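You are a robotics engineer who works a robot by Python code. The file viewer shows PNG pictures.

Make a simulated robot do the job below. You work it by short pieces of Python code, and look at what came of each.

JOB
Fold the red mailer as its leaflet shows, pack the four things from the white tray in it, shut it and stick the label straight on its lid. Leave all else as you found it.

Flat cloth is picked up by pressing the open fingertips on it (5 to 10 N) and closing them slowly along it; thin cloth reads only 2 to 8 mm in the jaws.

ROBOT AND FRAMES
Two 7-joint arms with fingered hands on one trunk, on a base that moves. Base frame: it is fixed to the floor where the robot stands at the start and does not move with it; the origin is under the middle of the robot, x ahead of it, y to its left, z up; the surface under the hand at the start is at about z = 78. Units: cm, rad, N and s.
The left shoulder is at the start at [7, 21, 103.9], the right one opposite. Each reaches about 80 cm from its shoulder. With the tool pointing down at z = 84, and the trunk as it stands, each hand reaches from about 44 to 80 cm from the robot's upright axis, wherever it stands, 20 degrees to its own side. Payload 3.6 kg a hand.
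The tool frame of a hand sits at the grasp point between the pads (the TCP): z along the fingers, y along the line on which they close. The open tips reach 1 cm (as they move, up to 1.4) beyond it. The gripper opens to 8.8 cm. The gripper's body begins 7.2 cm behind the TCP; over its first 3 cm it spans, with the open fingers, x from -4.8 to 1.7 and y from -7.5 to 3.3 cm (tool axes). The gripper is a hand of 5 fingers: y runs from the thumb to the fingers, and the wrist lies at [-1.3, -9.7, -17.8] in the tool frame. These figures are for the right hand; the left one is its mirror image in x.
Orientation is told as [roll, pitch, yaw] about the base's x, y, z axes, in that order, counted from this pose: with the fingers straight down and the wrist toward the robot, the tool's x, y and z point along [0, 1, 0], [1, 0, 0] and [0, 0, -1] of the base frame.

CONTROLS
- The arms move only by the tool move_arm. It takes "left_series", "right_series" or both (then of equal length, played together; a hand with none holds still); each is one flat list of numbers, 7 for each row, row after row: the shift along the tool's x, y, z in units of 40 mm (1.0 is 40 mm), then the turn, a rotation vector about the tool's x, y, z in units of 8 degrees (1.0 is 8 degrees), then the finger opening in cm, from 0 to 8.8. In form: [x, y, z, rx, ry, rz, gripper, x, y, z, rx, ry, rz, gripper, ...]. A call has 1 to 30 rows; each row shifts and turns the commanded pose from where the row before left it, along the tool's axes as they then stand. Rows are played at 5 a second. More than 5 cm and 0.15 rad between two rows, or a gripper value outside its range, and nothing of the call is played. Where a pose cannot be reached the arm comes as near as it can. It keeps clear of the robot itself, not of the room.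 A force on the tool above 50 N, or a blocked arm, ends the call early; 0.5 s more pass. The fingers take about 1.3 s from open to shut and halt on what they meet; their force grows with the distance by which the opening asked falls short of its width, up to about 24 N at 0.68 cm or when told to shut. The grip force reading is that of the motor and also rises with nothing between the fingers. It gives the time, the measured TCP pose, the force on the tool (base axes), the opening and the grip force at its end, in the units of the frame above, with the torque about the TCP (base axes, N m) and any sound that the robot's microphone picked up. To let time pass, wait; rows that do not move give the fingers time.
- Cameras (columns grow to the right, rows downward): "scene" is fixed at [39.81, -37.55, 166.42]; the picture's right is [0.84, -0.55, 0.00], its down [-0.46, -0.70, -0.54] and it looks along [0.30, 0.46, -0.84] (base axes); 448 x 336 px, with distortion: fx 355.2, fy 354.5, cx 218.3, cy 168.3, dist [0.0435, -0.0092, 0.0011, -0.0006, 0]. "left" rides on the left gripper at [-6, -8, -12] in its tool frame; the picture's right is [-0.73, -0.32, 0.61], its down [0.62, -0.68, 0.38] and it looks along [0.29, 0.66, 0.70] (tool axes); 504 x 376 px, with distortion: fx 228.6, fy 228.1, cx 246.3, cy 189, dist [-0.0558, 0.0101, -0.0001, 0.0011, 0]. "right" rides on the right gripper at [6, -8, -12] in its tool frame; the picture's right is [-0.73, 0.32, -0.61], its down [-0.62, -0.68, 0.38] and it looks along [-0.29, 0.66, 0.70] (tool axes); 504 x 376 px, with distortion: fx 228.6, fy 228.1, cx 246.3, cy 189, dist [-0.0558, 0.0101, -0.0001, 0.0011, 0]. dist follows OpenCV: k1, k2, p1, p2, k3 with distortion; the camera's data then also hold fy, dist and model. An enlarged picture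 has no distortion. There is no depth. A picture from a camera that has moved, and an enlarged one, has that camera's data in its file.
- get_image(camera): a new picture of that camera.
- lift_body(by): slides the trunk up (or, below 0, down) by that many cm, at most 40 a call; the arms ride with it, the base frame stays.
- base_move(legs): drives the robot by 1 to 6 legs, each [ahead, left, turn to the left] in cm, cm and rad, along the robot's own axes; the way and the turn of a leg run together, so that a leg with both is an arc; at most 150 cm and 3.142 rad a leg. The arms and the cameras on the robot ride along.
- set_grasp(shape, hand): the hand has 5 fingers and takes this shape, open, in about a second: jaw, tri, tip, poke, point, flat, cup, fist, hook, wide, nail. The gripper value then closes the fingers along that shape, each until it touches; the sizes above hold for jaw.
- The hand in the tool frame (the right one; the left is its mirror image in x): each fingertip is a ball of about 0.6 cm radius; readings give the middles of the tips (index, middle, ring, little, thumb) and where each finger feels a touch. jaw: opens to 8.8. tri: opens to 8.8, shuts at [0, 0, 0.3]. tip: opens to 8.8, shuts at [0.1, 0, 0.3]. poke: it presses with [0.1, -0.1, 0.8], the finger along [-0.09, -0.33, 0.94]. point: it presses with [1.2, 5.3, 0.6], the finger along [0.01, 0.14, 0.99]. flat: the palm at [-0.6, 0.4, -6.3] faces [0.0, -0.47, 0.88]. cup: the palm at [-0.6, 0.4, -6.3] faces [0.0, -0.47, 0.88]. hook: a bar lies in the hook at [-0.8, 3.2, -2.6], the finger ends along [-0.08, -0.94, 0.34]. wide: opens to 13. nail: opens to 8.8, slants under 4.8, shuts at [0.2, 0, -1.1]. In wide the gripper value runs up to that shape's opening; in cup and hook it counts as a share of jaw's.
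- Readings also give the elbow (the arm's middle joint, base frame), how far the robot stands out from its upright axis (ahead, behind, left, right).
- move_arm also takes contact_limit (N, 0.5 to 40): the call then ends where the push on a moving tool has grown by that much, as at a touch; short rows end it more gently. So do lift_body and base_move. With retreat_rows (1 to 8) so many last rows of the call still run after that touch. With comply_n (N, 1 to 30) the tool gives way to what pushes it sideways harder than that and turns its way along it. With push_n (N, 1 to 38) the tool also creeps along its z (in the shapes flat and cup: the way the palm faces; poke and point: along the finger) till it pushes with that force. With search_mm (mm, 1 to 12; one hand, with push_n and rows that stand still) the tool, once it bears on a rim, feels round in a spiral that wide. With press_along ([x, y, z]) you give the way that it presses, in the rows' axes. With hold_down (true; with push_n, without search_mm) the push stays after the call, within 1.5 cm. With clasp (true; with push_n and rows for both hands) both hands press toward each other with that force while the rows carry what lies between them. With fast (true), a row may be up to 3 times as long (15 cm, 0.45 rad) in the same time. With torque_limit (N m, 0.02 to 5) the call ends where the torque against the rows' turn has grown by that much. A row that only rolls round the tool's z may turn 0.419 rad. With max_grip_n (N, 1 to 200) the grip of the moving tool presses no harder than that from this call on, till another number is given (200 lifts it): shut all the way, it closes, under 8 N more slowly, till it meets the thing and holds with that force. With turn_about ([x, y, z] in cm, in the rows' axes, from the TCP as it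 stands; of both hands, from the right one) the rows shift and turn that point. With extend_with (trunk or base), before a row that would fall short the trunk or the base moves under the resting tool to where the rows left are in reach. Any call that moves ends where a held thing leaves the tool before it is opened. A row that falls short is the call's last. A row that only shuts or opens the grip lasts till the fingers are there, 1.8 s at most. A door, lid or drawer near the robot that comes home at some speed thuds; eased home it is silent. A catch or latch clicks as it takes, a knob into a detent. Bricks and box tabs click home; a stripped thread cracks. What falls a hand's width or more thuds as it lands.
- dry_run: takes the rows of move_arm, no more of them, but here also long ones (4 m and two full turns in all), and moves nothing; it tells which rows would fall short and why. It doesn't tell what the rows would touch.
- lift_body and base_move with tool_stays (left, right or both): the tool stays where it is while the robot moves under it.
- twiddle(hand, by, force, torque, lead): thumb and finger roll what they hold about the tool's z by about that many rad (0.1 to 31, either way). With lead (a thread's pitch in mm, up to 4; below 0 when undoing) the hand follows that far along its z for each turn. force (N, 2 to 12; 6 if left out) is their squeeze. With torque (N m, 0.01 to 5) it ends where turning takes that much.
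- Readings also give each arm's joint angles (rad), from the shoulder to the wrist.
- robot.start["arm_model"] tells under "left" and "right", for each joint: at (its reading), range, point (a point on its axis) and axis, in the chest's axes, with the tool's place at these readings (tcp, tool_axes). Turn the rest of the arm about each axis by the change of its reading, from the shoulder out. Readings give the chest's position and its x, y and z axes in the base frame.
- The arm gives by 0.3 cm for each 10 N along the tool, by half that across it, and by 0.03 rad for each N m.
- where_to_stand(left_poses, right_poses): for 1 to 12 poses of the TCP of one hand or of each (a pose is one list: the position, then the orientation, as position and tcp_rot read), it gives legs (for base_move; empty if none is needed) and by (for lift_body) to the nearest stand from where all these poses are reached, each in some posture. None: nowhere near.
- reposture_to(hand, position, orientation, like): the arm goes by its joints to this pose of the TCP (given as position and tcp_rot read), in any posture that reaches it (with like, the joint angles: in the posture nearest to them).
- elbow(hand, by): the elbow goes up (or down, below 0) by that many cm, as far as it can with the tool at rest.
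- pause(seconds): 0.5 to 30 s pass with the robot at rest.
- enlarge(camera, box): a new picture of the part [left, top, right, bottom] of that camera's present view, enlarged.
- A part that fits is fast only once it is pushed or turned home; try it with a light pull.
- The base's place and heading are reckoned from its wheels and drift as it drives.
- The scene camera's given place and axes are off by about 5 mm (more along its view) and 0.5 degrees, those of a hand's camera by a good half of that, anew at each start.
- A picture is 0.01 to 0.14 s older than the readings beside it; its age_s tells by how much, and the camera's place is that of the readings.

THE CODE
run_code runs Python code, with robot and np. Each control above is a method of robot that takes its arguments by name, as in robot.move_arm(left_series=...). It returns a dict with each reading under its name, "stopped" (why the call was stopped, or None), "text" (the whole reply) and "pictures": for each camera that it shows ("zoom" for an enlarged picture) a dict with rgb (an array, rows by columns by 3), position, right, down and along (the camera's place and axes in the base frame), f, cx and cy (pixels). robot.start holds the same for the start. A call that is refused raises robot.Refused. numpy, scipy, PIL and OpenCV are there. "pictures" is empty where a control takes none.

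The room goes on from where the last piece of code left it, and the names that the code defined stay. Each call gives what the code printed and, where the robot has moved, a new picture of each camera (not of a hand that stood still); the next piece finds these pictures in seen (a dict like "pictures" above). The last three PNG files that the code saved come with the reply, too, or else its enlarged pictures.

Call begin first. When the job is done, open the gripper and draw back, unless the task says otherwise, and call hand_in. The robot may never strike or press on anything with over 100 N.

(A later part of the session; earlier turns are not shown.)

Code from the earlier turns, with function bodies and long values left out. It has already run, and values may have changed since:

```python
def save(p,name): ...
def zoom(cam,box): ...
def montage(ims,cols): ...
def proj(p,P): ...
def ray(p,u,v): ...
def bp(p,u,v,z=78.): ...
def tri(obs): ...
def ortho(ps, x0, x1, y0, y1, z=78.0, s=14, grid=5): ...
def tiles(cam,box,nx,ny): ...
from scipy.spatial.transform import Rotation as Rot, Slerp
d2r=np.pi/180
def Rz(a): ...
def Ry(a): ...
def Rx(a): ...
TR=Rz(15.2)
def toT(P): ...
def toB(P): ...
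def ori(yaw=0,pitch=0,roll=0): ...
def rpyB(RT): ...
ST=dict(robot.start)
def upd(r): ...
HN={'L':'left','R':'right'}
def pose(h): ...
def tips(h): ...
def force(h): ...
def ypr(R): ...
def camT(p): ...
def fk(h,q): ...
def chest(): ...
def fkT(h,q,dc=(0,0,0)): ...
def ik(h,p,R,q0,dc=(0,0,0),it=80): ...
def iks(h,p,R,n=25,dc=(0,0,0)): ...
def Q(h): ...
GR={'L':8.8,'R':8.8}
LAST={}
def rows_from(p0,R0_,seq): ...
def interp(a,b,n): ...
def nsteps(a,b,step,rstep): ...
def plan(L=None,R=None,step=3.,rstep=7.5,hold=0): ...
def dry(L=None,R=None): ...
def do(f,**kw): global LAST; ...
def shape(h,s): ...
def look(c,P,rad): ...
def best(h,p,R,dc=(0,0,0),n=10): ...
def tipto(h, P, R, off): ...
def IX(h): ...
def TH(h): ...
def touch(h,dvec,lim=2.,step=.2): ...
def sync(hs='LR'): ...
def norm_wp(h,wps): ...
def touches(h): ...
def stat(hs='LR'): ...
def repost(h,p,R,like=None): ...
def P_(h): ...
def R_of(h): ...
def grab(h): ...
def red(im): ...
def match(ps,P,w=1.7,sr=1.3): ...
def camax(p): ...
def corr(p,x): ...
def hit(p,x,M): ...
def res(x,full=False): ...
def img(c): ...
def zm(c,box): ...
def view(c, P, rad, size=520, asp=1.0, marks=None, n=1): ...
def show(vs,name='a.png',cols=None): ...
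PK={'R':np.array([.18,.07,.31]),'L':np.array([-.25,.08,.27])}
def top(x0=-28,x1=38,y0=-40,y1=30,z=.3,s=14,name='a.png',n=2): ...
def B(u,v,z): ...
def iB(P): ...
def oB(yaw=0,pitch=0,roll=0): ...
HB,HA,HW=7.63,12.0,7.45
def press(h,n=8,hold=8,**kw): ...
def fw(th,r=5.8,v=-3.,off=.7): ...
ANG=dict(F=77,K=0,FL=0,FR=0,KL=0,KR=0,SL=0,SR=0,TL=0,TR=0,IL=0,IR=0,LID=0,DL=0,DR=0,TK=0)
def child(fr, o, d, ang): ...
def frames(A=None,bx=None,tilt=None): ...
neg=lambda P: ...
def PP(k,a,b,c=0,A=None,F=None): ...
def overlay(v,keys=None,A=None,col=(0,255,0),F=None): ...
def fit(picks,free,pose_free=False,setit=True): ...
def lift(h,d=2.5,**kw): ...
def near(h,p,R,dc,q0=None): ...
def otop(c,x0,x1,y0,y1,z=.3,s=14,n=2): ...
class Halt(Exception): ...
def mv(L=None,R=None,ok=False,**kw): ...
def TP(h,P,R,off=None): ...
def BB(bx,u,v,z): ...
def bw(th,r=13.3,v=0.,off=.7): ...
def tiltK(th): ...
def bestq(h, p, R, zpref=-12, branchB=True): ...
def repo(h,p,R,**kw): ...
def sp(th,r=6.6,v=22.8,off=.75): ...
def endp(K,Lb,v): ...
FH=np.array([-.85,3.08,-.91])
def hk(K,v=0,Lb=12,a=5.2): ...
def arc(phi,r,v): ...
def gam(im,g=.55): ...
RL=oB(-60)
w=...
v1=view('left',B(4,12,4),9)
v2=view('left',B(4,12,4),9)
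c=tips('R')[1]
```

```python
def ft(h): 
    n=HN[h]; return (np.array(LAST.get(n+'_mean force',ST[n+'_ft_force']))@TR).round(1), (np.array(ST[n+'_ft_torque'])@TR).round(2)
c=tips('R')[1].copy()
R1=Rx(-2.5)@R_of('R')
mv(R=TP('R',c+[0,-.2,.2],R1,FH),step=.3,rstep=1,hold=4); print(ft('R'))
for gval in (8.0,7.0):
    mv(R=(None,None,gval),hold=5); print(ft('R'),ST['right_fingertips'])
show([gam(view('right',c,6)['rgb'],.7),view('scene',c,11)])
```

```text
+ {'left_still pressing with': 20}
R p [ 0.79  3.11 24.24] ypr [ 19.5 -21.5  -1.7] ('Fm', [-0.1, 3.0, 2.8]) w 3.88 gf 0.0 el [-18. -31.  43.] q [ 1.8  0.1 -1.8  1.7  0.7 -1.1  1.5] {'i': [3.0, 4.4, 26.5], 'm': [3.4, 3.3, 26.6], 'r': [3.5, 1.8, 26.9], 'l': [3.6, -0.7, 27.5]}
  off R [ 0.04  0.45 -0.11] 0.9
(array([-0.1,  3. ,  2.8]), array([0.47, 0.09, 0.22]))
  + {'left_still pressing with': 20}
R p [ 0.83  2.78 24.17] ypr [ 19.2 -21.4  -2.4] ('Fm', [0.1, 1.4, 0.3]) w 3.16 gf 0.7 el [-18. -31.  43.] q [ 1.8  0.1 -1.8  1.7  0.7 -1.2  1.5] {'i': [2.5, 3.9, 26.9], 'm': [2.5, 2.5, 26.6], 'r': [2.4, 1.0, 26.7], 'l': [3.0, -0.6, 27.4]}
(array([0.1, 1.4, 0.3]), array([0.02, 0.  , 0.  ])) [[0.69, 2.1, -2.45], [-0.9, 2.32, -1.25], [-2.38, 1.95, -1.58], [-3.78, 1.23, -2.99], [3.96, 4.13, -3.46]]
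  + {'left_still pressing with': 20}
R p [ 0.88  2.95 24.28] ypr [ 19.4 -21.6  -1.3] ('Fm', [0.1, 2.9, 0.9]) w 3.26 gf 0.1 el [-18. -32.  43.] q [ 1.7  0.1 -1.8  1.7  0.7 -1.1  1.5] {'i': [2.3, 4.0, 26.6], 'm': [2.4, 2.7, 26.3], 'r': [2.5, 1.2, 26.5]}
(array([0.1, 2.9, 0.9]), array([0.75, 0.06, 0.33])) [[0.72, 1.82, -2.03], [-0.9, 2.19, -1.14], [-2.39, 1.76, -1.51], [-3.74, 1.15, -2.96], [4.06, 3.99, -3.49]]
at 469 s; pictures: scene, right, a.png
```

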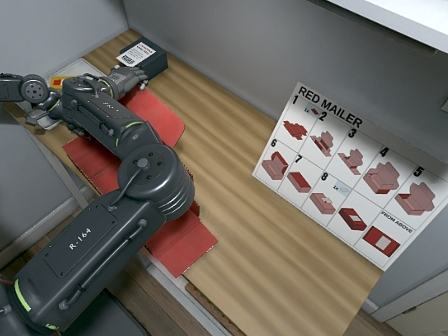

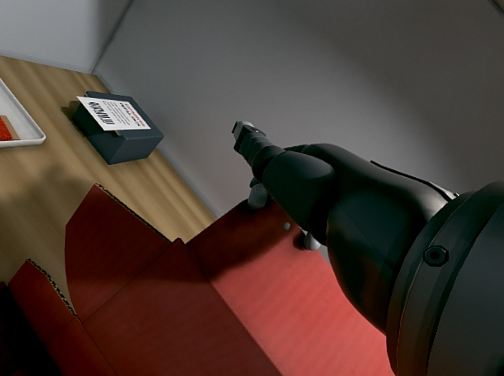

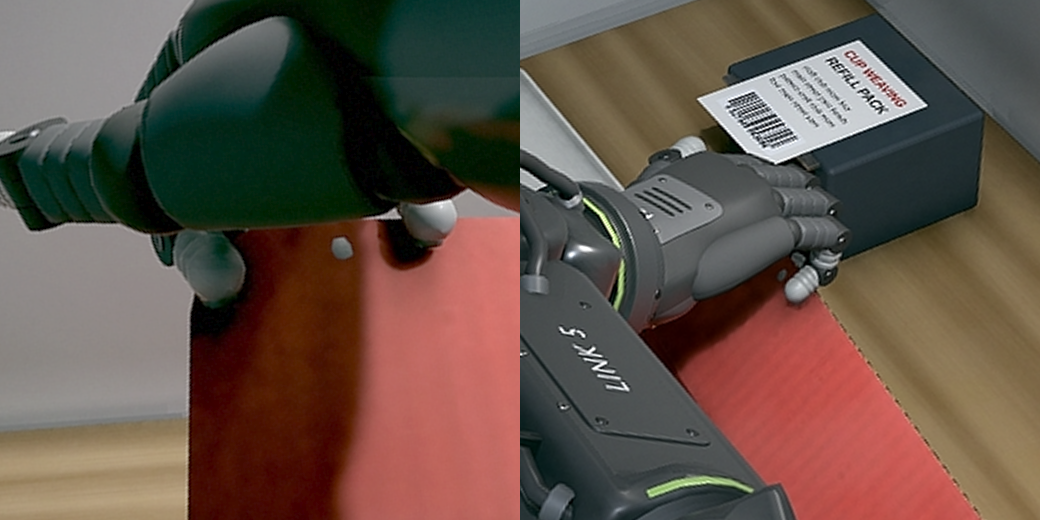

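```python
c=tips('R')[1].copy(); off=np.array(ST['right_fingertips'][1])
R1=Rx(3)@R_of('R'); pc=P_('R')+R_of('R')@off
mv(R=TP('R',pc,R1,off),step=.3,rstep=1,hold=4); print(ft('R'))
mv(R=(P_('R')+[0,.8,0],None),step=.2,hold=3); print(ft('R'))
show([gam(view('right',c,6)['rgb'],.7),view('scene',c,11)])
```

```text
+ {'left_still pressing with': 20}
R p [ 0.88  3.   24.29] ypr [ 18.5 -22.5   0.9] ('Fm', [0.1, 2.7, 0.9]) w 3.2 gf 0.1 el [-18. -32.  42.] q [ 1.7  0.1 -1.8  1.7  0.6 -1.1  1.6] {'i': [2.2, 3.8, 26.5], 'm': [2.3, 2.6, 26.5], 'r': [2.5, 1.1, 26.5], 'l': [2.5, -0.8, 27.2]}
(array([0.1, 2.7, 0.9]), array([0.13, 0.02, 0.3 ]))
  + {'left_still pressing with': 20}
R p [ 0.73  3.54 24.09] ypr [ 18.7 -22.1  -0.1] ('Fm', [-0.4, -1.3, -0.1]) w 3.23 gf 0.0 el [-18. -31.  42.] q [ 1.7  0.1 -1.8  1.6  0.7 -1.1  1.5] {'i': [2.0, 4.4, 26.3], 'm': [2.3, 3.2, 26.1], 'r': [2.3, 1.7, 26.4], 'l': [2.5, -0.1, 27.1]}
(array([-0.4, -1.3, -0.1]), array([-0.22,  0.02,  0.17]))
at 472 s; pictures: scene, right, a.png
```

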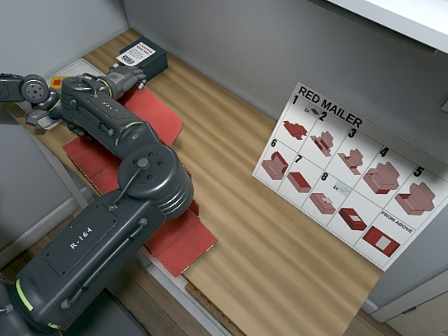

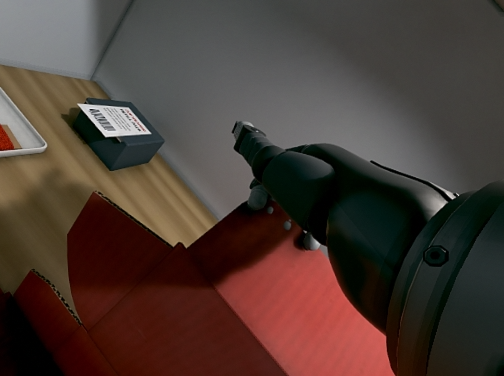

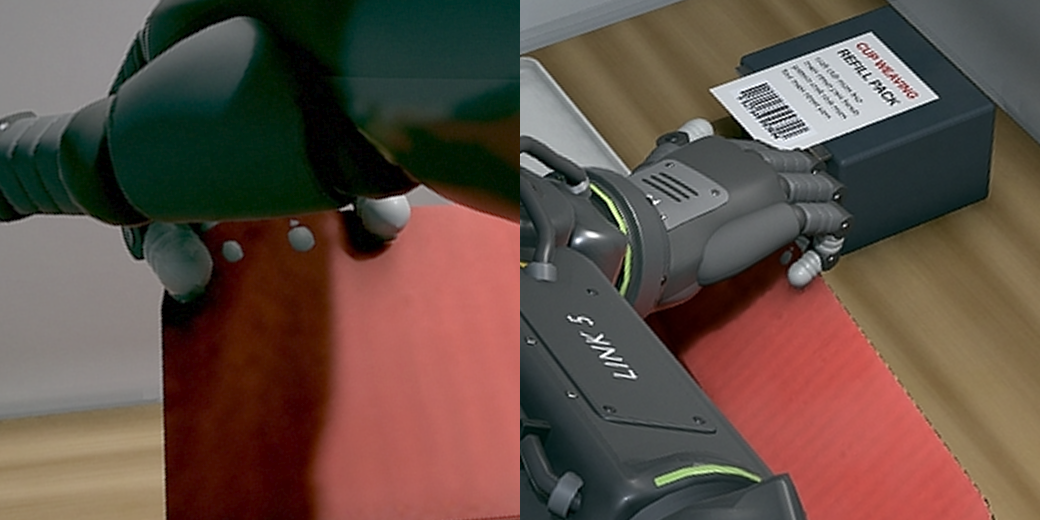

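```python
mv(R=(P_('R')+[0,-.25,0],None),step=.2,hold=2,quiet=True); print(ft('R'))
sync('L'); mv(L=(P_('L')+[0,0,1.5],None),step=.3,hold=2,quiet=True); sync('L'); print(ft('R'))
RL=oB(-55)
mv(L=[(P_('L')+[0,0,2],None),TP('L',B(-1,10,4),RL,PK['L'])],step=2,hold=1)
o=otop('left',-22,4,-22,12,s=20); save(gam(o,.7),'a.png')
```

```text
+ {'left_still pressing with': 20}
(array([-0.4, -2. , -0.5]), array([-0.31,  0.03,  0.15]))
  off L [-0.03  0.19 -1.05] 0.5
(array([ 0.1, -0.1,  0.5]), array([-0.04,  0.  , -0.01]))
L p [-9.82  5.95  4.26] ypr [-54.4   0.1   0. ] ('F', [-0.0, 0.6, 0.5]) w 0.0 gf 0.1 el [-34.  36.  27.] q [ 0.9  1.  -1.3  2.   1.2 -0.8 -0. ]
at 479 s; pictures: scene, left, a.png
```

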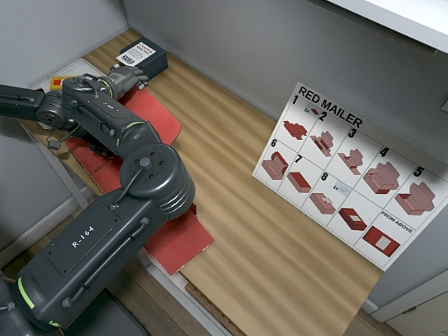

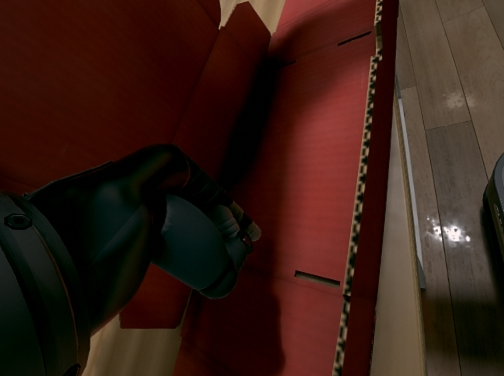

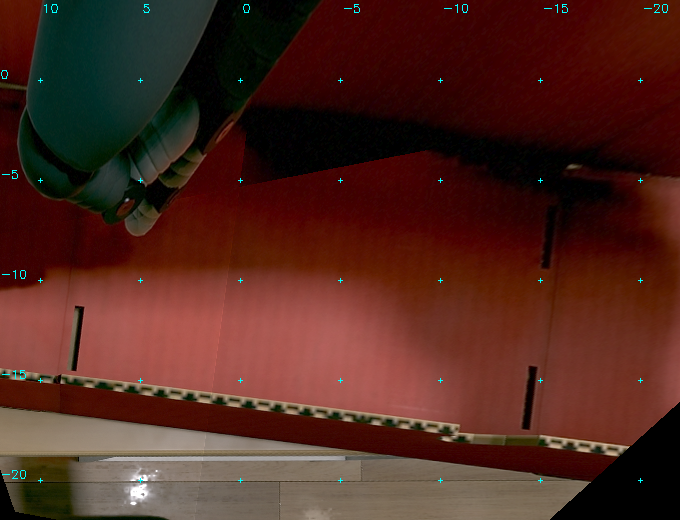

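```python
BX=[-10.4,-3.7,-7.3]
RL=oB(-50)
mv(L=[TP('L',B(-.5,-1,4),RL,PK['L']),TP('L',B(-.5,-1,1.4),RL,PK['L'])],step=2,hold=1,quiet=True)
press('L',24,hold=14,hold_down=True)
for k in range(4):
    mv(R=(P_('R')+Rz(-7)@np.array([0,.6,0]),None),step=.2,hold=3); print(ft('R'),ft('L'))
    if np.linalg.norm(ft('R')[0])>14: break
c=tips('R')[1]
show([gam(view('right',c,6)['rgb'],.7),view('scene',c,11)])
```

```text
+ {'left_still pressing with': 24}
L p [-10.55  -4.63   1.17] ypr [-57.   -0.6   0.1] ('Fm', [1.7, -1.9, 20.4]) w 0.0 gf 0.0 el [-30.  29.  22.] q [ 0.9  0.7 -1.4  1.9  0.9 -0.8  0.2] {'i': [-10.7, -5.1, 0.4]}
  + {'left_still pressing with': 24}
R p [ 0.89  3.76 24.06] ypr [ 18.3 -22.1  -0.5] ('Fm', [-0.9, -7.1, -2.5]) w 3.24 gf 0.0 el [-18. -30.  42.] q [ 1.7  0.1 -1.8  1.6  0.7 -1.2  1.5] {'i': [2.1, 4.5, 26.1], 'm': [2.4, 3.4, 26.1], 'r': [2.5, 1.9, 26.3], 'l': [2.6, 0.1, 27.0]}
(array([-0.9, -7.1, -2.5]), array([-0.4 ,  0.01, -0.01])) (array([ 2.3,  2.3, 23. ]), array([-0.1 ,  0.06,  0.02]))
  + {'left_still pressing with': 24}
R p [ 1.07  4.33 24.12] ypr [ 18.1 -21.9  -0.2] ('Fm', [-1.3, -8.7, -1.3]) w 3.3 gf 0.1 el [-18. -30.  42.] q [ 1.7  0.1 -1.8  1.6  0.7 -1.2  1.5] {'i': [2.3, 5.1, 26.4], 'm': [2.7, 4.0, 26.2], 'r': [2.7, 2.5, 26.4], 'l': [2.7, 0.2, 27.0]}
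(array([-1.3, -8.7, -1.3]), array([-0.26, -0.03, -0.12])) (array([ 4.7,  6.6, 24.2]), array([-0.04,  0.01,  0.04]))
  + {'left_still pressing with': 24}
R p [ 1.13  4.66 24.18] ypr [ 17.8 -22.3   0.2] ('Fm', [-1.0, -11.5, -0.3]) w 3.22 gf 0.2 el [-18. -30.  42.] q [ 1.7  0.1 -1.8  1.6  0.7 -1.2  1.5] {'i': [2.2, 5.3, 26.3], 'm': [2.7, 4.3, 26.4], 'r': [2.7, 2.7, 26.5], 'l': [2.7, 0.6, 27.0]}
  off R [ 0.16 -0.44 -0.19] 0.8
(array([ -1. , -11.5,  -0.3]), array([-0.03, -0.01, -0.19])) (array([ 6.7,  7.9, 24.2]), array([-0.01,  0.01,  0.01]))
  + {'left_still pressing with': 24}
R p [ 1.26  5.48 24.11] ypr [ 18.  -22.2   0.4] ('Fm', [-0.7, -10.8, -0.2]) w 3.22 gf 0.0 el [-18. -29.  42.] q [ 1.7  0.  -1.8  1.6  0.7 -1.2  1.5] {'i': [2.3, 6.2, 26.3], 'm': [2.7, 5.2, 26.3], 'r': [2.9, 3.6, 26.4], 'l': [3.0, 1.5, 26.9]}
(array([ -0.7, -10.8,  -0.2]), array([0.02, 0.04, 0.01])) (array([ 5.9,  7.2, 24.7]), array([-0.11, -0.05,  0.  ]))
at 492 s; pictures: scene, right, left, a.png
```

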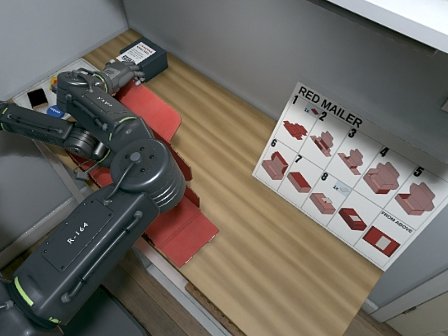

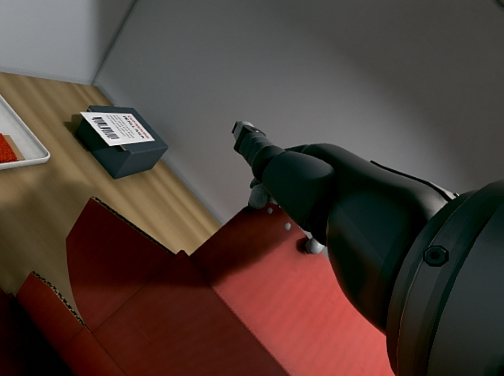

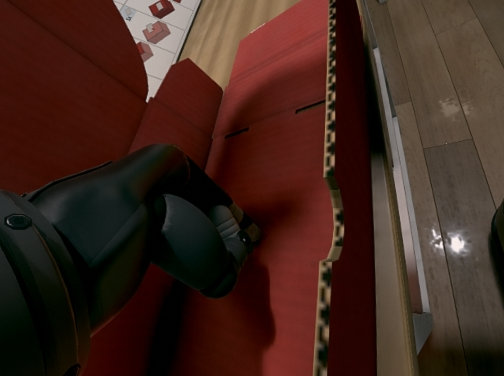

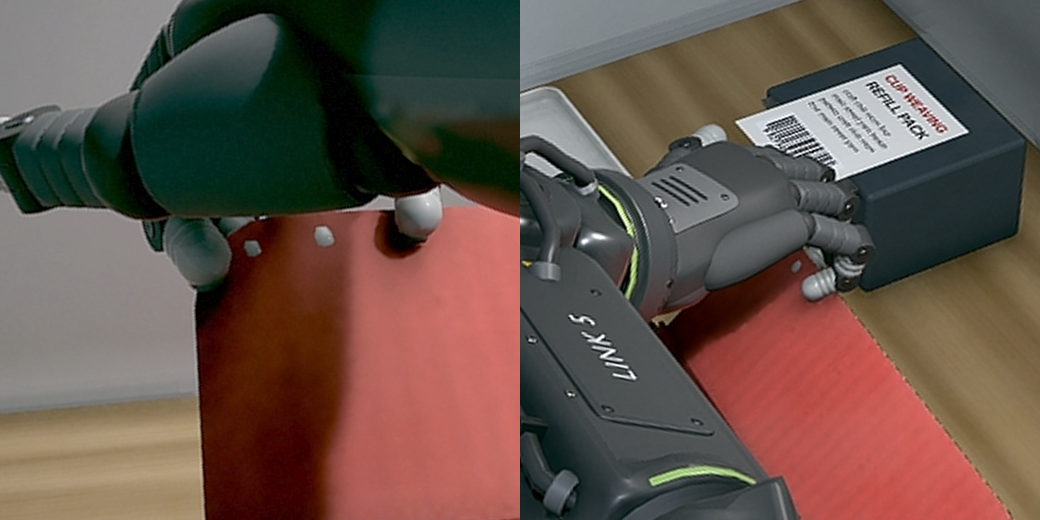

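```python
off=np.array(ST['right_fingertips'][1]); Rb=R_of('R')
for k in range(3):
    pc=P_('R')+R_of('R')@off; d=Rz(-7)@np.array([.05,.3,0])
    mv(R=[TP('R',pc+d*.5,Rx(-2.5)@Rb,off),TP('R',pc+d,Rx(2)@Rb,off),TP('R',pc+1.5*d,Rx(-2.5)@Rb,off),TP('R',pc+2*d,Rb,off)],step=.3,rstep=2.5,hold=2); print(ft('R'),ft('L'))
    if np.linalg.norm(ft('R')[0])>15 or np.linalg.norm(ft('R')[0])<2: break
c=tips('R')[1]
show([gam(view('right',c,6)['rgb'],.7),view('scene',c,11)])
```

```text
+ {'left_still pressing with': 24}
R p [ 1.45  5.88 24.21] ypr [ 18.2 -21.9   0.1] ('Fm', [-1.1, -11.9, -0.0]) w 3.22 gf 0.0 el [-18. -28.  42.] q [ 1.7  0.  -1.8  1.5  0.7 -1.2  1.5] {'i': [2.5, 6.4, 26.3], 'm': [3.0, 5.4, 26.3], 'r': [3.0, 4.0, 26.5], 'l': [3.1, 1.9, 27.1]}
  off R [ 0.24 -0.39 -0.16] 0.6
(array([ -1.1, -11.9,  -0. ]), array([-0.26,  0.07, -0.01])) (array([ 6.2,  8. , 24.7]), array([-0.07, -0.03,  0.07]))
  + {'left_still pressing with': 24}
R p [ 1.66  6.62 24.17] ypr [ 18.2 -22.1   0.1] ('Fm', [-0.3, -13.0, 0.3]) w 3.17 gf 0.0 el [-19. -28.  42.] q [ 1.7  0.  -1.8  1.5  0.7 -1.1  1.5] {'i': [2.6, 7.2, 26.3], 'm': [3.1, 6.4, 26.3], 'r': [3.3, 4.7, 26.5], 'l': [3.4, 2.4, 27.0]}
(array([ -0.3, -13. ,   0.3]), array([-0.21,  0.03,  0.13])) (array([ 6.7,  8.5, 25.7]), array([-0.1 , -0.02,  0.02]))
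  + {'left_still pressing with': 24}
R p [ 1.77  7.26 24.12] ypr [ 18.8 -21.9  -0.2] ('Fm', [0.4, -11.3, -0.1]) w 3.14 gf 0.1 el [-18. -27.  41.] q [ 1.7 -0.  -1.7  1.5  0.7 -1.1  1.5] {'i': [2.7, 8.0, 26.3], 'm': [3.2, 6.9, 26.4], 'r': [3.4, 5.4, 26.4], 'l': [3.8, 2.8, 27.1]}
(array([  0.4, -11.3,  -0.1]), array([-0.19,  0.01,  0.19])) (array([ 5.7,  8.4, 24.9]), array([-0.09, -0.05,  0.06]))
at 497 s; pictures: scene, right, a.png
```

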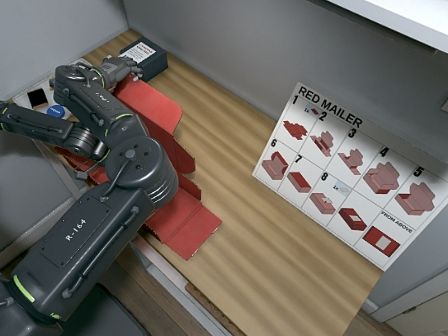

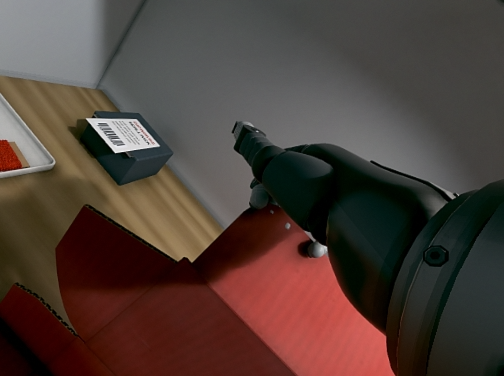

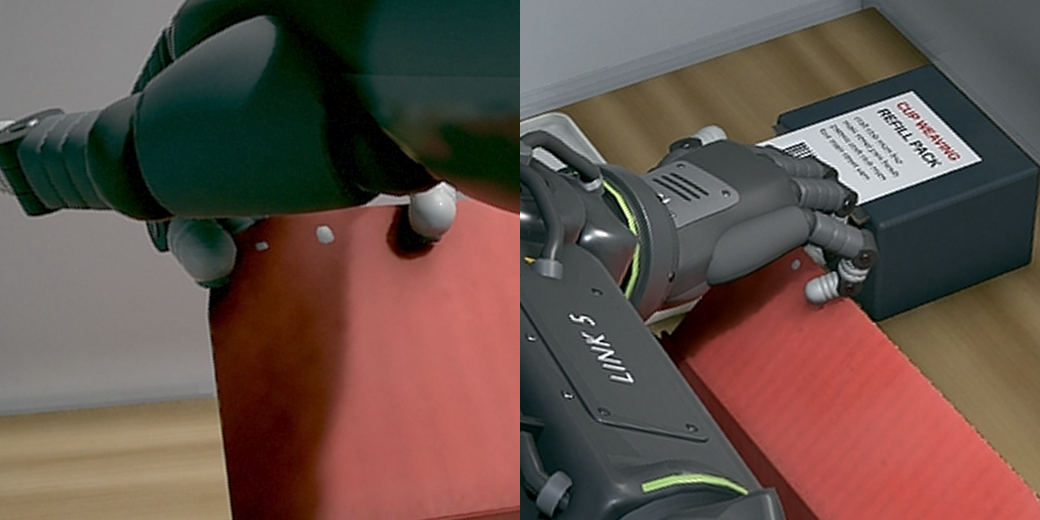

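```python
off=np.array(ST['right_fingertips'][1]); Rb=R_of('R'); pc=P_('R')+R_of('R')@off
for a in (-3,-6):
    mv(R=TP('R',pc+[0,.1,0],Rx(a)@Rb,off),step=.3,rstep=1.,hold=3); print(ft('R'),ft('L'),ST['right_fingertips'])
    if abs(ft('R')[1][0])>1.2: break
c=tips('R')[1]
show([gam(view('right',c,6)['rgb'],.7),view('scene',c,11)])
```

```text
+ {'left_still pressing with': 24}
R p [ 1.74  7.28 24.12] ypr [ 19.2 -21.4  -2. ] ('Fm', [0.2, -11.8, 0.1]) w 3.09 gf 0.0 el [-18. -27.  40.] q [ 1.7 -0.  -1.7  1.5  0.7 -1.2  1.4] {'i': [2.6, 8.0, 26.4], 'm': [3.2, 7.1, 26.5], 'r': [3.3, 5.5, 26.6], 'l': [3.8, 2.8, 27.2]}
(array([  0.2, -11.8,   0.1]), array([0.39, 0.11, 0.21])) (array([ 5.9,  7.5, 25. ]), array([-0.11, -0.04,  0.  ])) [[0.62, 1.75, -2.36], [-0.79, 2.13, -1.35], [-2.33, 1.83, -1.74], [-4.38, 0.83, -3.07], [4.06, 3.99, -3.49]]
  + {'left_still pressing with': 24}
R p [ 1.68  7.13 24.25] ypr [ 20.2 -20.3  -4.2] ('Fm', [0.2, -11.0, 2.7]) w 3.02 gf 0.0 el [-18. -27.  39.] q [ 1.6 -0.  -1.6  1.4  0.6 -1.2  1.3] {'i': [2.5, 7.8, 26.6], 'm': [3.0, 6.9, 26.7], 'r': [3.1, 5.3, 26.7], 'l': [3.5, 3.3, 27.4]}
(array([  0.2, -11. ,   2.7]), array([0.67, 0.16, 0.22])) (array([ 6.7,  7.5, 24.7]), array([-0.09, -0.05,  0.04])) [[0.58, 1.66, -2.37], [-0.79, 1.99, -1.5], [-2.41, 1.73, -1.68], [-4.23, 0.81, -2.95], [4.06, 3.99, -3.49]]
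at 500 s; pictures: scene, right, a.png
```

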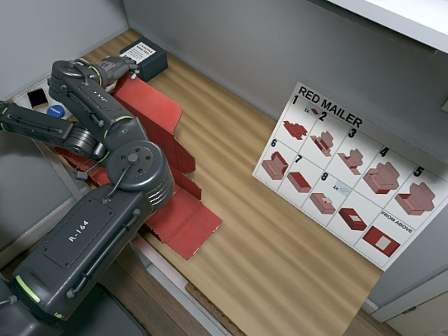

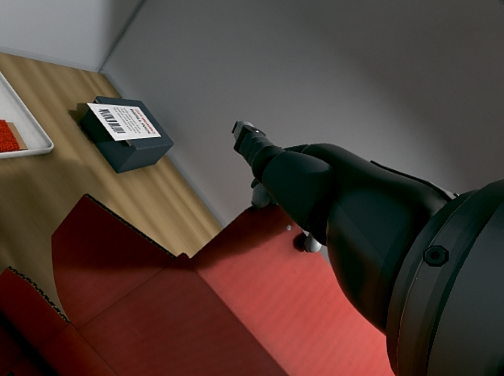

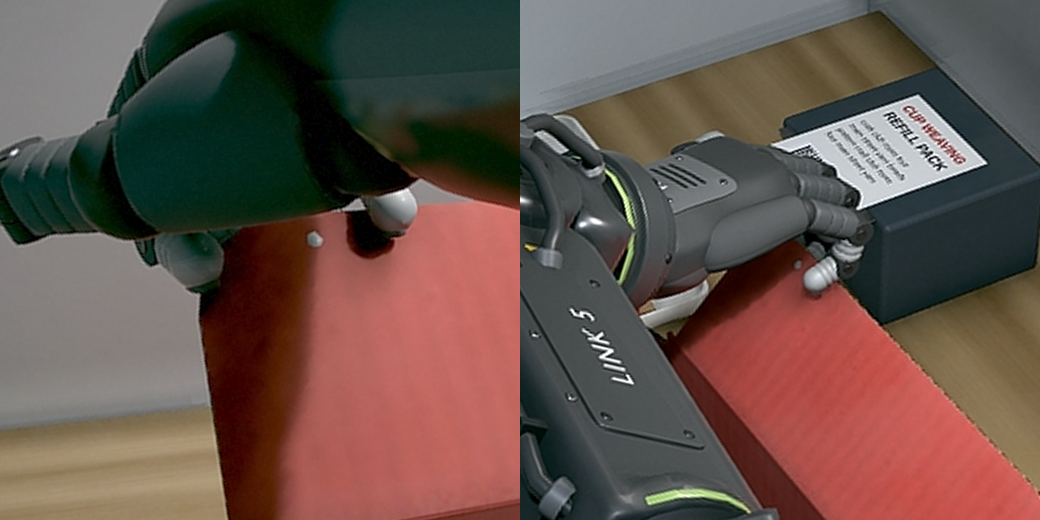

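```python
for k in range(4):
    mv(R=(P_('R')+np.array([.2,.45,0]),None),step=.25,hold=2); print(ft('R'),ft('L'))
    f=np.linalg.norm(ft('R')[0])
    if f>16 or f<2: break
c=tips('R')[1]
show([gam(view('right',c,6)['rgb'],.7),view('scene',c,11)])
```

```text
+ {'left_still pressing with': 24}
R p [ 1.98  7.52 24.26] ypr [ 20.2 -20.3  -4.4] ('Fm', [0.3, -13.6, 1.2]) w 3.05 gf 0.0 el [-18. -26.  39.] q [ 1.6 -0.  -1.6  1.4  0.6 -1.2  1.3] {'i': [2.7, 8.2, 26.6], 'm': [3.3, 7.3, 26.7], 'r': [3.4, 5.7, 26.7], 'l': [3.8, 4.3, 27.4]}
(array([  0.3, -13.6,   1.2]), array([0.64, 0.15, 0.22])) (array([ 7.3,  8.8, 25.9]), array([-0.05, -0.03,  0.06]))
  + {'left_still pressing with': 24}
R p [ 2.33  8.03 24.28] ypr [ 20.2 -20.3  -4.4] ('Fm', [0.7, -14.4, 1.9]) w 3.08 gf 0.1 el [-19. -26.  39.] q [ 1.6 -0.1 -1.6  1.4  0.6 -1.2  1.3] {'i': [3.1, 8.8, 26.5], 'm': [3.6, 7.8, 26.7], 'r': [3.9, 6.3, 26.8], 'l': [4.3, 4.7, 27.5]}
(array([  0.7, -14.4,   1.9]), array([0.64, 0.15, 0.18])) (array([ 8.1,  9.5, 27.4]), array([-0.06, -0.04,  0.06]))
  + {'left_still pressing with': 24}
R p [ 2.23  8.56 24.2 ] ypr [ 20.3 -20.2  -4.5] ('Fm', [0.5, -12.2, 1.8]) w 3.1 gf 0.1 el [-18. -25.  39.] q [ 1.6 -0.1 -1.6  1.4  0.6 -1.2  1.3] {'i': [3.1, 9.2, 26.4], 'm': [3.6, 8.4, 26.6], 'r': [3.8, 7.0, 26.7], 'l': [4.2, 5.3, 27.4]}
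(array([  0.5, -12.2,   1.8]), array([0.7 , 0.19, 0.31])) (array([ 5.7,  8.2, 23. ]), array([-0.07, -0.02,  0.02]))
  + {'left_still pressing with': 24}
R p [ 2.49  9.   24.28] ypr [ 20.4 -20.2  -4.3] ('Fm', [0.6, -11.9, 1.2]) w 3.11 gf 0.1 el [-19. -25.  39.] q [ 1.6 -0.1 -1.6  1.3  0.6 -1.2  1.3] {'i': [3.2, 9.7, 26.6], 'm': [3.8, 8.8, 26.7], 'r': [4.1, 7.4, 26.7]}
(array([  0.6, -11.9,   1.2]), array([0.69, 0.2 , 0.39])) (array([ 5.7,  8.4, 22.7]), array([-0.06,  0.01,  0.03]))
at 506 s; pictures: scene, right, a.png
```

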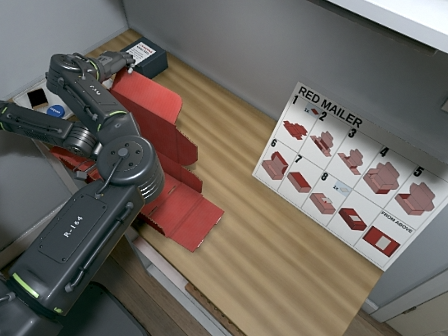

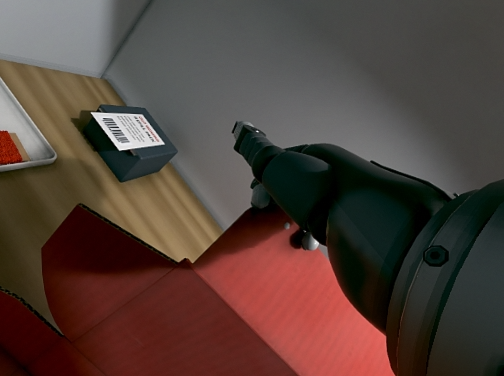

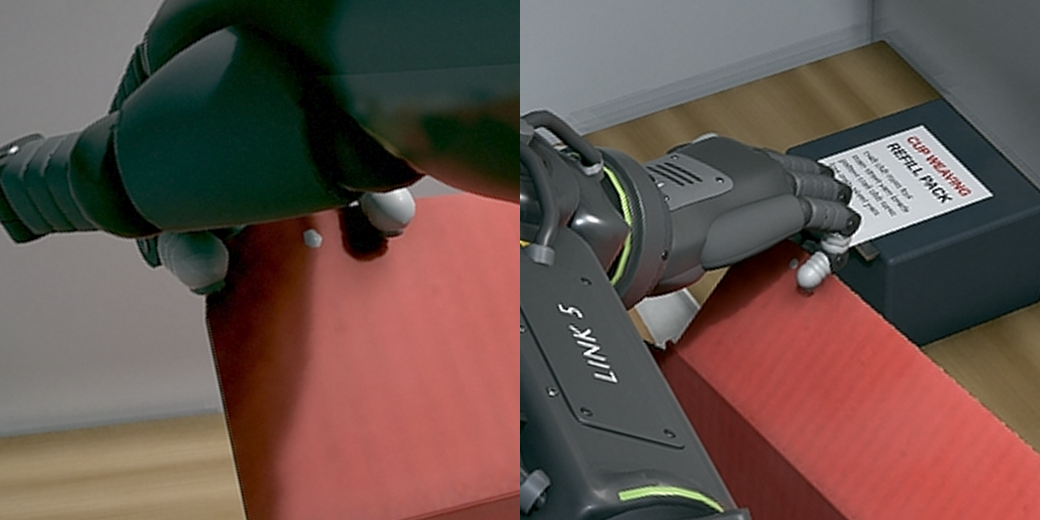

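```python
piv=np.array([.3,1.9,-1.9])
def swivel(deg,d):
    pc=P_('R')+R_of('R')@piv; Rn=R_of('R')@Rz(-deg)
    return TP('R',pc+np.array(d),Rn,piv)
for k in range(3):
    mv(R=swivel(8,[0,-.6,0]),step=.3,rstep=2.,hold=2); print(ft('R'),ft('L'))
    if np.linalg.norm(ft('R')[0])>16 or np.linalg.norm(ft('R')[1])>1.4: break
c=tips('R')[1]
show([gam(view('right',c,6)['rgb'],.7),view('scene',c,11)])
```

```text
+ {'left_still pressing with': 24}
R p [ 2.47  8.62 24.43] ypr [ 28.9 -19.7  -7.2] ('Fm', [0.0, -2.5, 1.8]) w 3.11 gf 0.1 el [-18. -26.  39.] q [ 1.6 -0.  -1.6  1.4  0.7 -1.1  1.2] {'i': [3.2, 9.7, 26.7], 'm': [3.8, 8.6, 26.7], 'r': [4.3, 7.1, 26.9]}
(array([ 0. , -2.5,  1.8]), array([0.57, 0.2 , 0.36])) (array([ 3.5,  5.2, 23.9]), array([-0.14, -0.05,  0.03]))
  + {'left_still pressing with': 24}
R p [ 2.67  8.08 24.36] ypr [ 37.6 -18.1 -10.3] ('Fm', [-0.4, 5.8, 4.2]) w 3.1 gf 0.0 el [-18. -28.  38.] q [ 1.6  0.  -1.6  1.4  0.7 -1.   1. ] {'i': [3.2, 9.4, 26.6], 'm': [3.9, 8.5, 26.7], 'r': [4.4, 7.1, 27.0]}
  off R [ 0.01  0.59 -0.07] 1.0
(array([-0.4,  5.8,  4.2]), array([0.48, 0.22, 0.24])) (array([ 2.4,  2.7, 23.6]), array([-0.15, -0.02,  0.06]))
  + {'left_still pressing with': 24}
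R p [ 2.81  7.23 24.7 ] ypr [ 45.9 -16.7 -12.5] ('Fm', [-0.7, 7.3, 7.0]) w 3.15 gf 0.1 el [-18. -29.  39.] q [ 1.6  0.1 -1.6  1.4  0.8 -0.9  0.8] {'i': [3.4, 8.8, 26.7], 'm': [4.0, 8.0, 26.8], 'r': [4.6, 6.7, 27.5]}
  off R [-0.04  0.51  0.2 ] 1.2
(array([-0.7,  7.3,  7. ]), array([0.51, 0.34, 0.19])) (array([ 1.1,  0.9, 23.5]), array([-0.19, -0.08,  0.  ]))
at 511 s; pictures: scene, right, a.png
```

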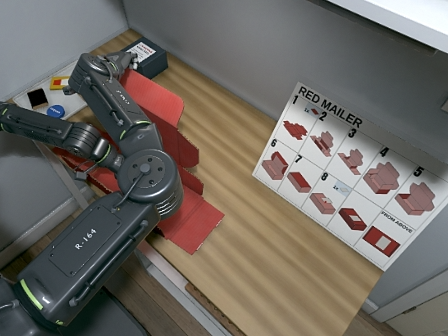

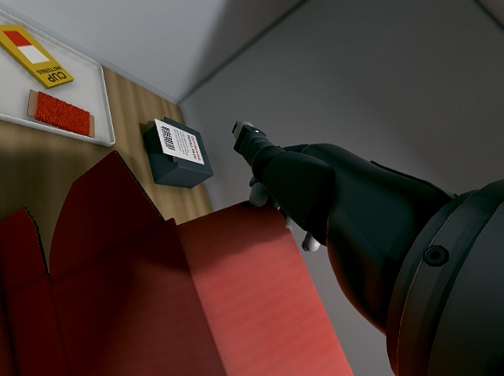

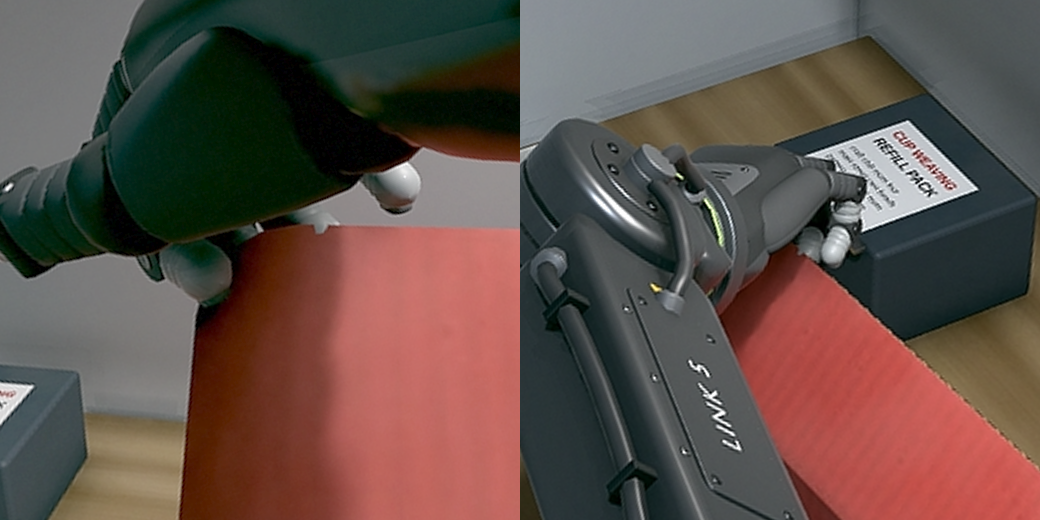

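```python
piv=np.array([0,1.9,-1.9])
ax=np.array([.85,.45,.27]); ax/=np.linalg.norm(ax)
for k in range(3):
    pc=P_('R')+R_of('R')@piv; Rn=Rot.from_rotvec(ax*6*d2r).as_matrix()@R_of('R')
    mv(R=TP('R',pc+[0,.2,.1],Rn,piv),step=.3,rstep=2.,hold=2); print(ft('R'),ft('L'))
    if np.linalg.norm(ft('R')[0])>16 or np.linalg.norm(ft('R')[1])>1.2 or touches('R') is None: break
c=tips('R')[1]
show([gam(view('right',c,6)['rgb'],.7),view('scene',c,11)])
```

```text
+ {'left_still pressing with': 24}
R p [ 2.71  7.67 24.62] ypr [ 45.8 -18.1  -7. ] ('Fm', [0.1, 6.1, 7.0]) w 3.12 gf 0.1 el [-18. -30.  38.] q [ 1.6  0.1 -1.6  1.4  0.9 -0.9  0.8] {'i': [3.3, 9.0, 26.6], 'm': [4.0, 8.3, 26.8], 'r': [4.6, 6.7, 27.4]}
  off R [-0.07  0.57  0.09] 0.8
(array([0.1, 6.1, 7. ]), array([0.4 , 0.29, 0.17])) (array([ 2.7, -0.6, 22.8]), array([-0.17, -0.07,  0.03]))
  + {'left_still pressing with': 24}
R p [ 2.54  7.62 24.57] ypr [ 45.6 -19.7  -1.5] ('Fm', [-0.0, 0.2, 4.2]) w 3.14 gf 0.0 el [-18. -31.  37.] q [ 1.6  0.1 -1.5  1.4  0.9 -0.8  0.8] {'i': [3.2, 8.8, 26.5], 'm': [4.1, 8.2, 26.9], 'r': [4.5, 6.6, 27.2], 'l': [4.8, 5.1, 27.4]}
(array([-0. ,  0.2,  4.2]), array([0.25, 0.18, 0.18])) (array([ 3.7, -0.5, 22.4]), array([-0.2 , -0.07,  0.03]))
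  + {'left_still pressing with': 24}
R p [ 2.55  7.73 24.38] ypr [ 44.7 -21.4   4. ] ('Fm', [0.3, -5.3, 1.9]) w 3.2 gf 0.1 el [-18. -32.  36.] q [ 1.5  0.1 -1.5  1.4  0.9 -0.7  0.7] {'i': [3.4, 8.9, 26.3], 'm': [4.1, 8.1, 26.6], 'r': [4.4, 6.4, 26.9], 'l': [5.0, 4.8, 27.1]}
(array([ 0.3, -5.3,  1.9]), array([0.19, 0.1 , 0.06])) (array([ 3.8,  0.3, 22.2]), array([-0.13, -0.07,  0.03]))
at 516 s; pictures: scene, right, a.png
```

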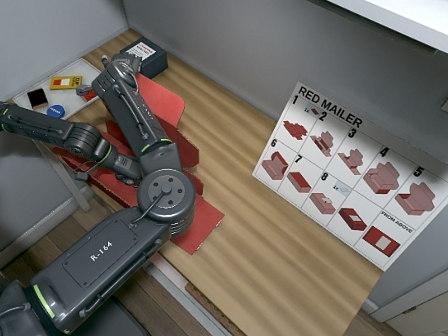

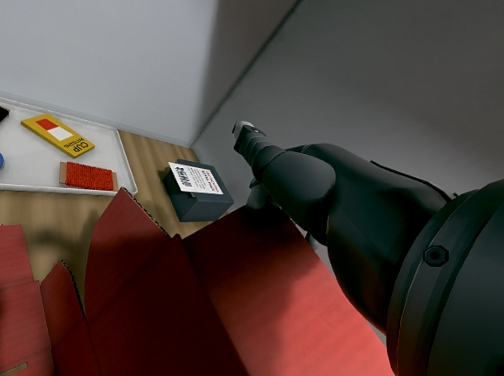

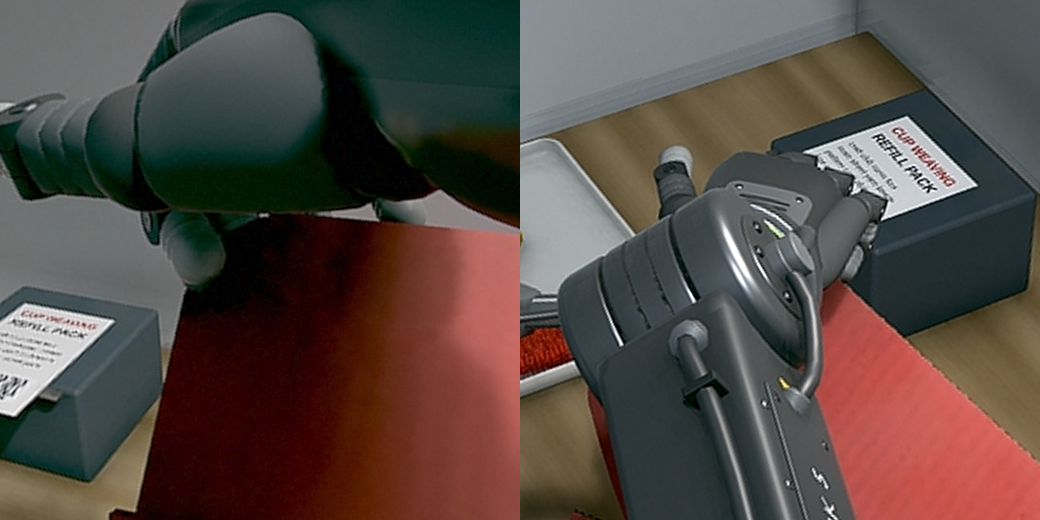

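```python
for k in range(4):
    pc=P_('R')+R_of('R')@piv; Rn=Rot.from_rotvec(ax*5*d2r).as_matrix()@R_of('R')
    mv(R=TP('R',pc+[0,.3,.1],Rn,piv),step=.3,rstep=2.,hold=2); print(ft('R'),ft('L'))
    if np.linalg.norm(ft('R')[0])>14 or np.linalg.norm(ft('R')[1])>1.2 or 'i' not in (touches('R') or {}): break
c=tips('R')[1]
show([gam(view('right',c,6)['rgb'],.7),view('scene',c,11)])
```

```text
+ {'left_still pressing with': 24}
R p [ 2.53  8.48 24.47] ypr [ 44.1 -22.5   8.8] ('Fm', [0.1, 0.1, 0.1]) w 3.2 gf 0.0 el [-18. -32.  35.] q [ 1.5  0.1 -1.5  1.4  1.  -0.7  0.7] 
(array([0.1, 0.1, 0.1]), array([-0.02,  0.01,  0.03])) (array([ 2.3, -0.5, 23.1]), array([-0.19, -0.09,  0.02]))
at 517 s; pictures: scene, right, a.png
```

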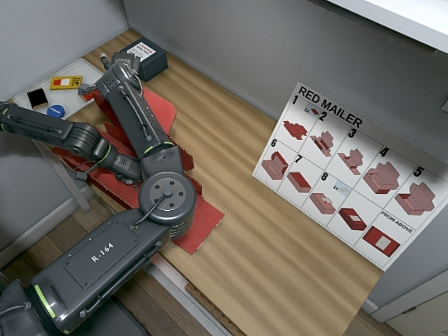

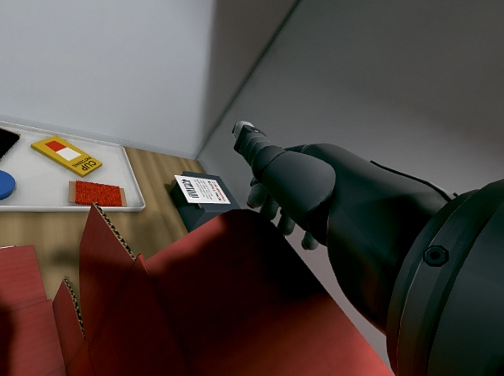

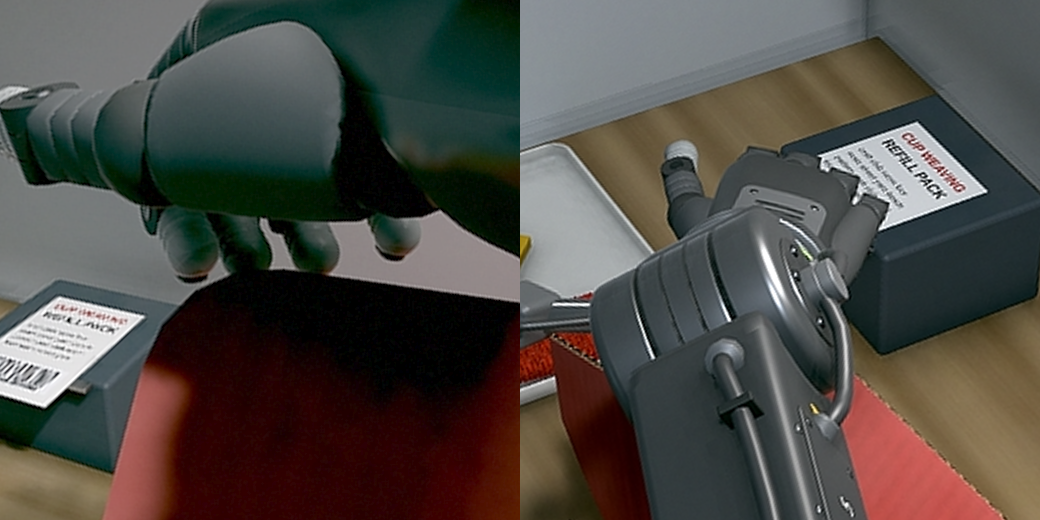

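```python
mv(R=[(P_('R')+[1,0,6],None,8.8),([-2,-20,34],ori(30,-15)),([-8,-36,24],ori(30,-15))],step=3,hold=1)
sync('L'); lift('L',3)
mv(L=[(P_('L')+[0,8,4],None),([-12,16,14],ori(-45,0))],hold=2)
top(-24,10,-34,30,s=13,name='b.png');
va=view('left',B(4,0,6),14); vb=view('scene',B(6,0,12),22); vc=view('right',B(7,0,14),18)
show([va,vb,vc])
```

```text
+ {'left_still pressing with': 24}
R p [ -8.14 -35.98  23.87] ypr [ 30.  -15.   -0.2] ('F', [-0.0, -0.1, -0.1]) w 4.0 gf 0.0 el [-44. -61.  37.] q [ 1.5  1.5 -1.5  2.2  1.4 -0.7  0.3] 
  off L [-0.08  0.31 -1.12] 0.9
L p [-11.84  15.67  13.84] ypr [-45.1  -0.1   0.1] ('Fm', [-0.2, 0.1, 0.0]) w 0.0 gf 0.0 el [-41.  41.  34.] q [ 1.   1.4 -1.1  2.1  1.4 -0.9 -0.1]
at 526 s; pictures: scene, right, left, b.png, a.png
```

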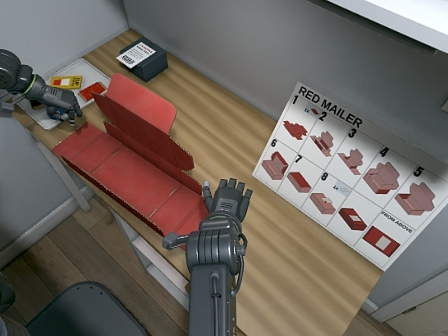

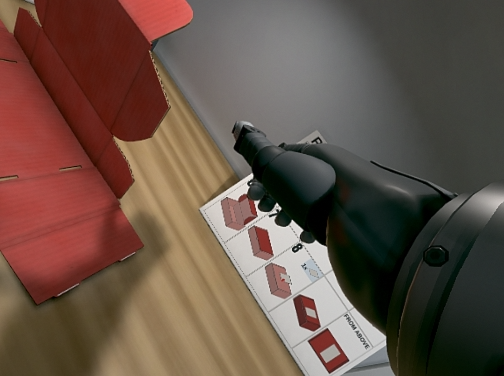

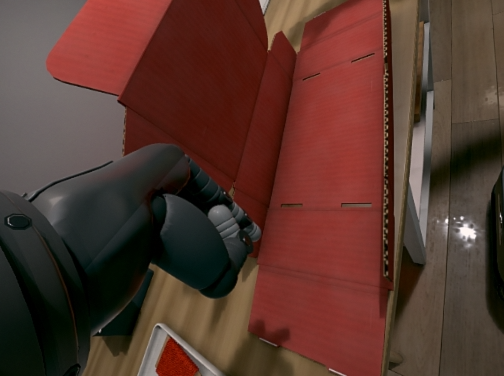

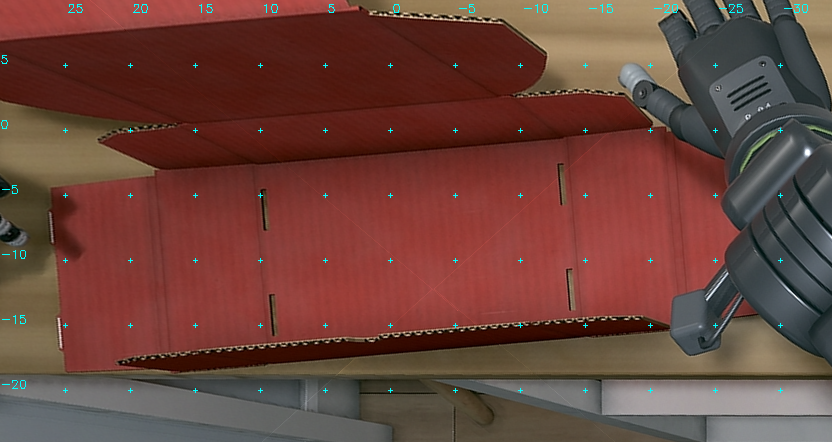

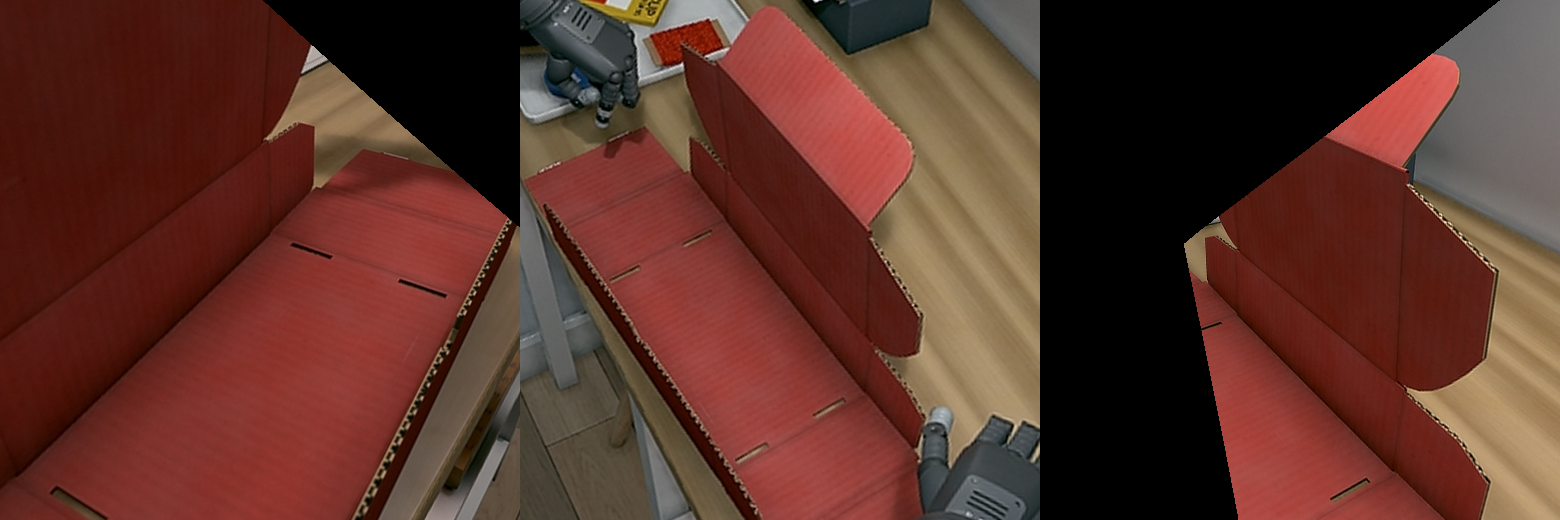

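```python
BX=[-9.15,-2.1,5.]
ANG.update(K=84,LID=8,TK=-50)
fit([(vc,'LID',(14.85,-10.95),(1408-1040,170)),(vc,'LID',(0,-10.95),(1399-1040,384)),(vb,'LID',(14.85,-10.95),(870-520,230)),(vb,'LID',(14.85,10.95),(720-520,60)),(vb,'TK',(6.85,-8.2),(910-520,140)),(vb,'TK',(6.85,8.2),(779-520,10)),(va,'K',(HW,-11.75),(272,138)),(vb,'F',(HW,0),(620-520,330))],['K','LID','TK'])
show([overlay(x) for x in(va,vb,vc)])
```

```text
fit {'K': 90.2, 'LID': 1.2, 'TK': -44.5} [] res [0.09 0.37 0.11 0.16 0.45 0.35 0.36 1.51]
at 526 s; pictures: a.png
```

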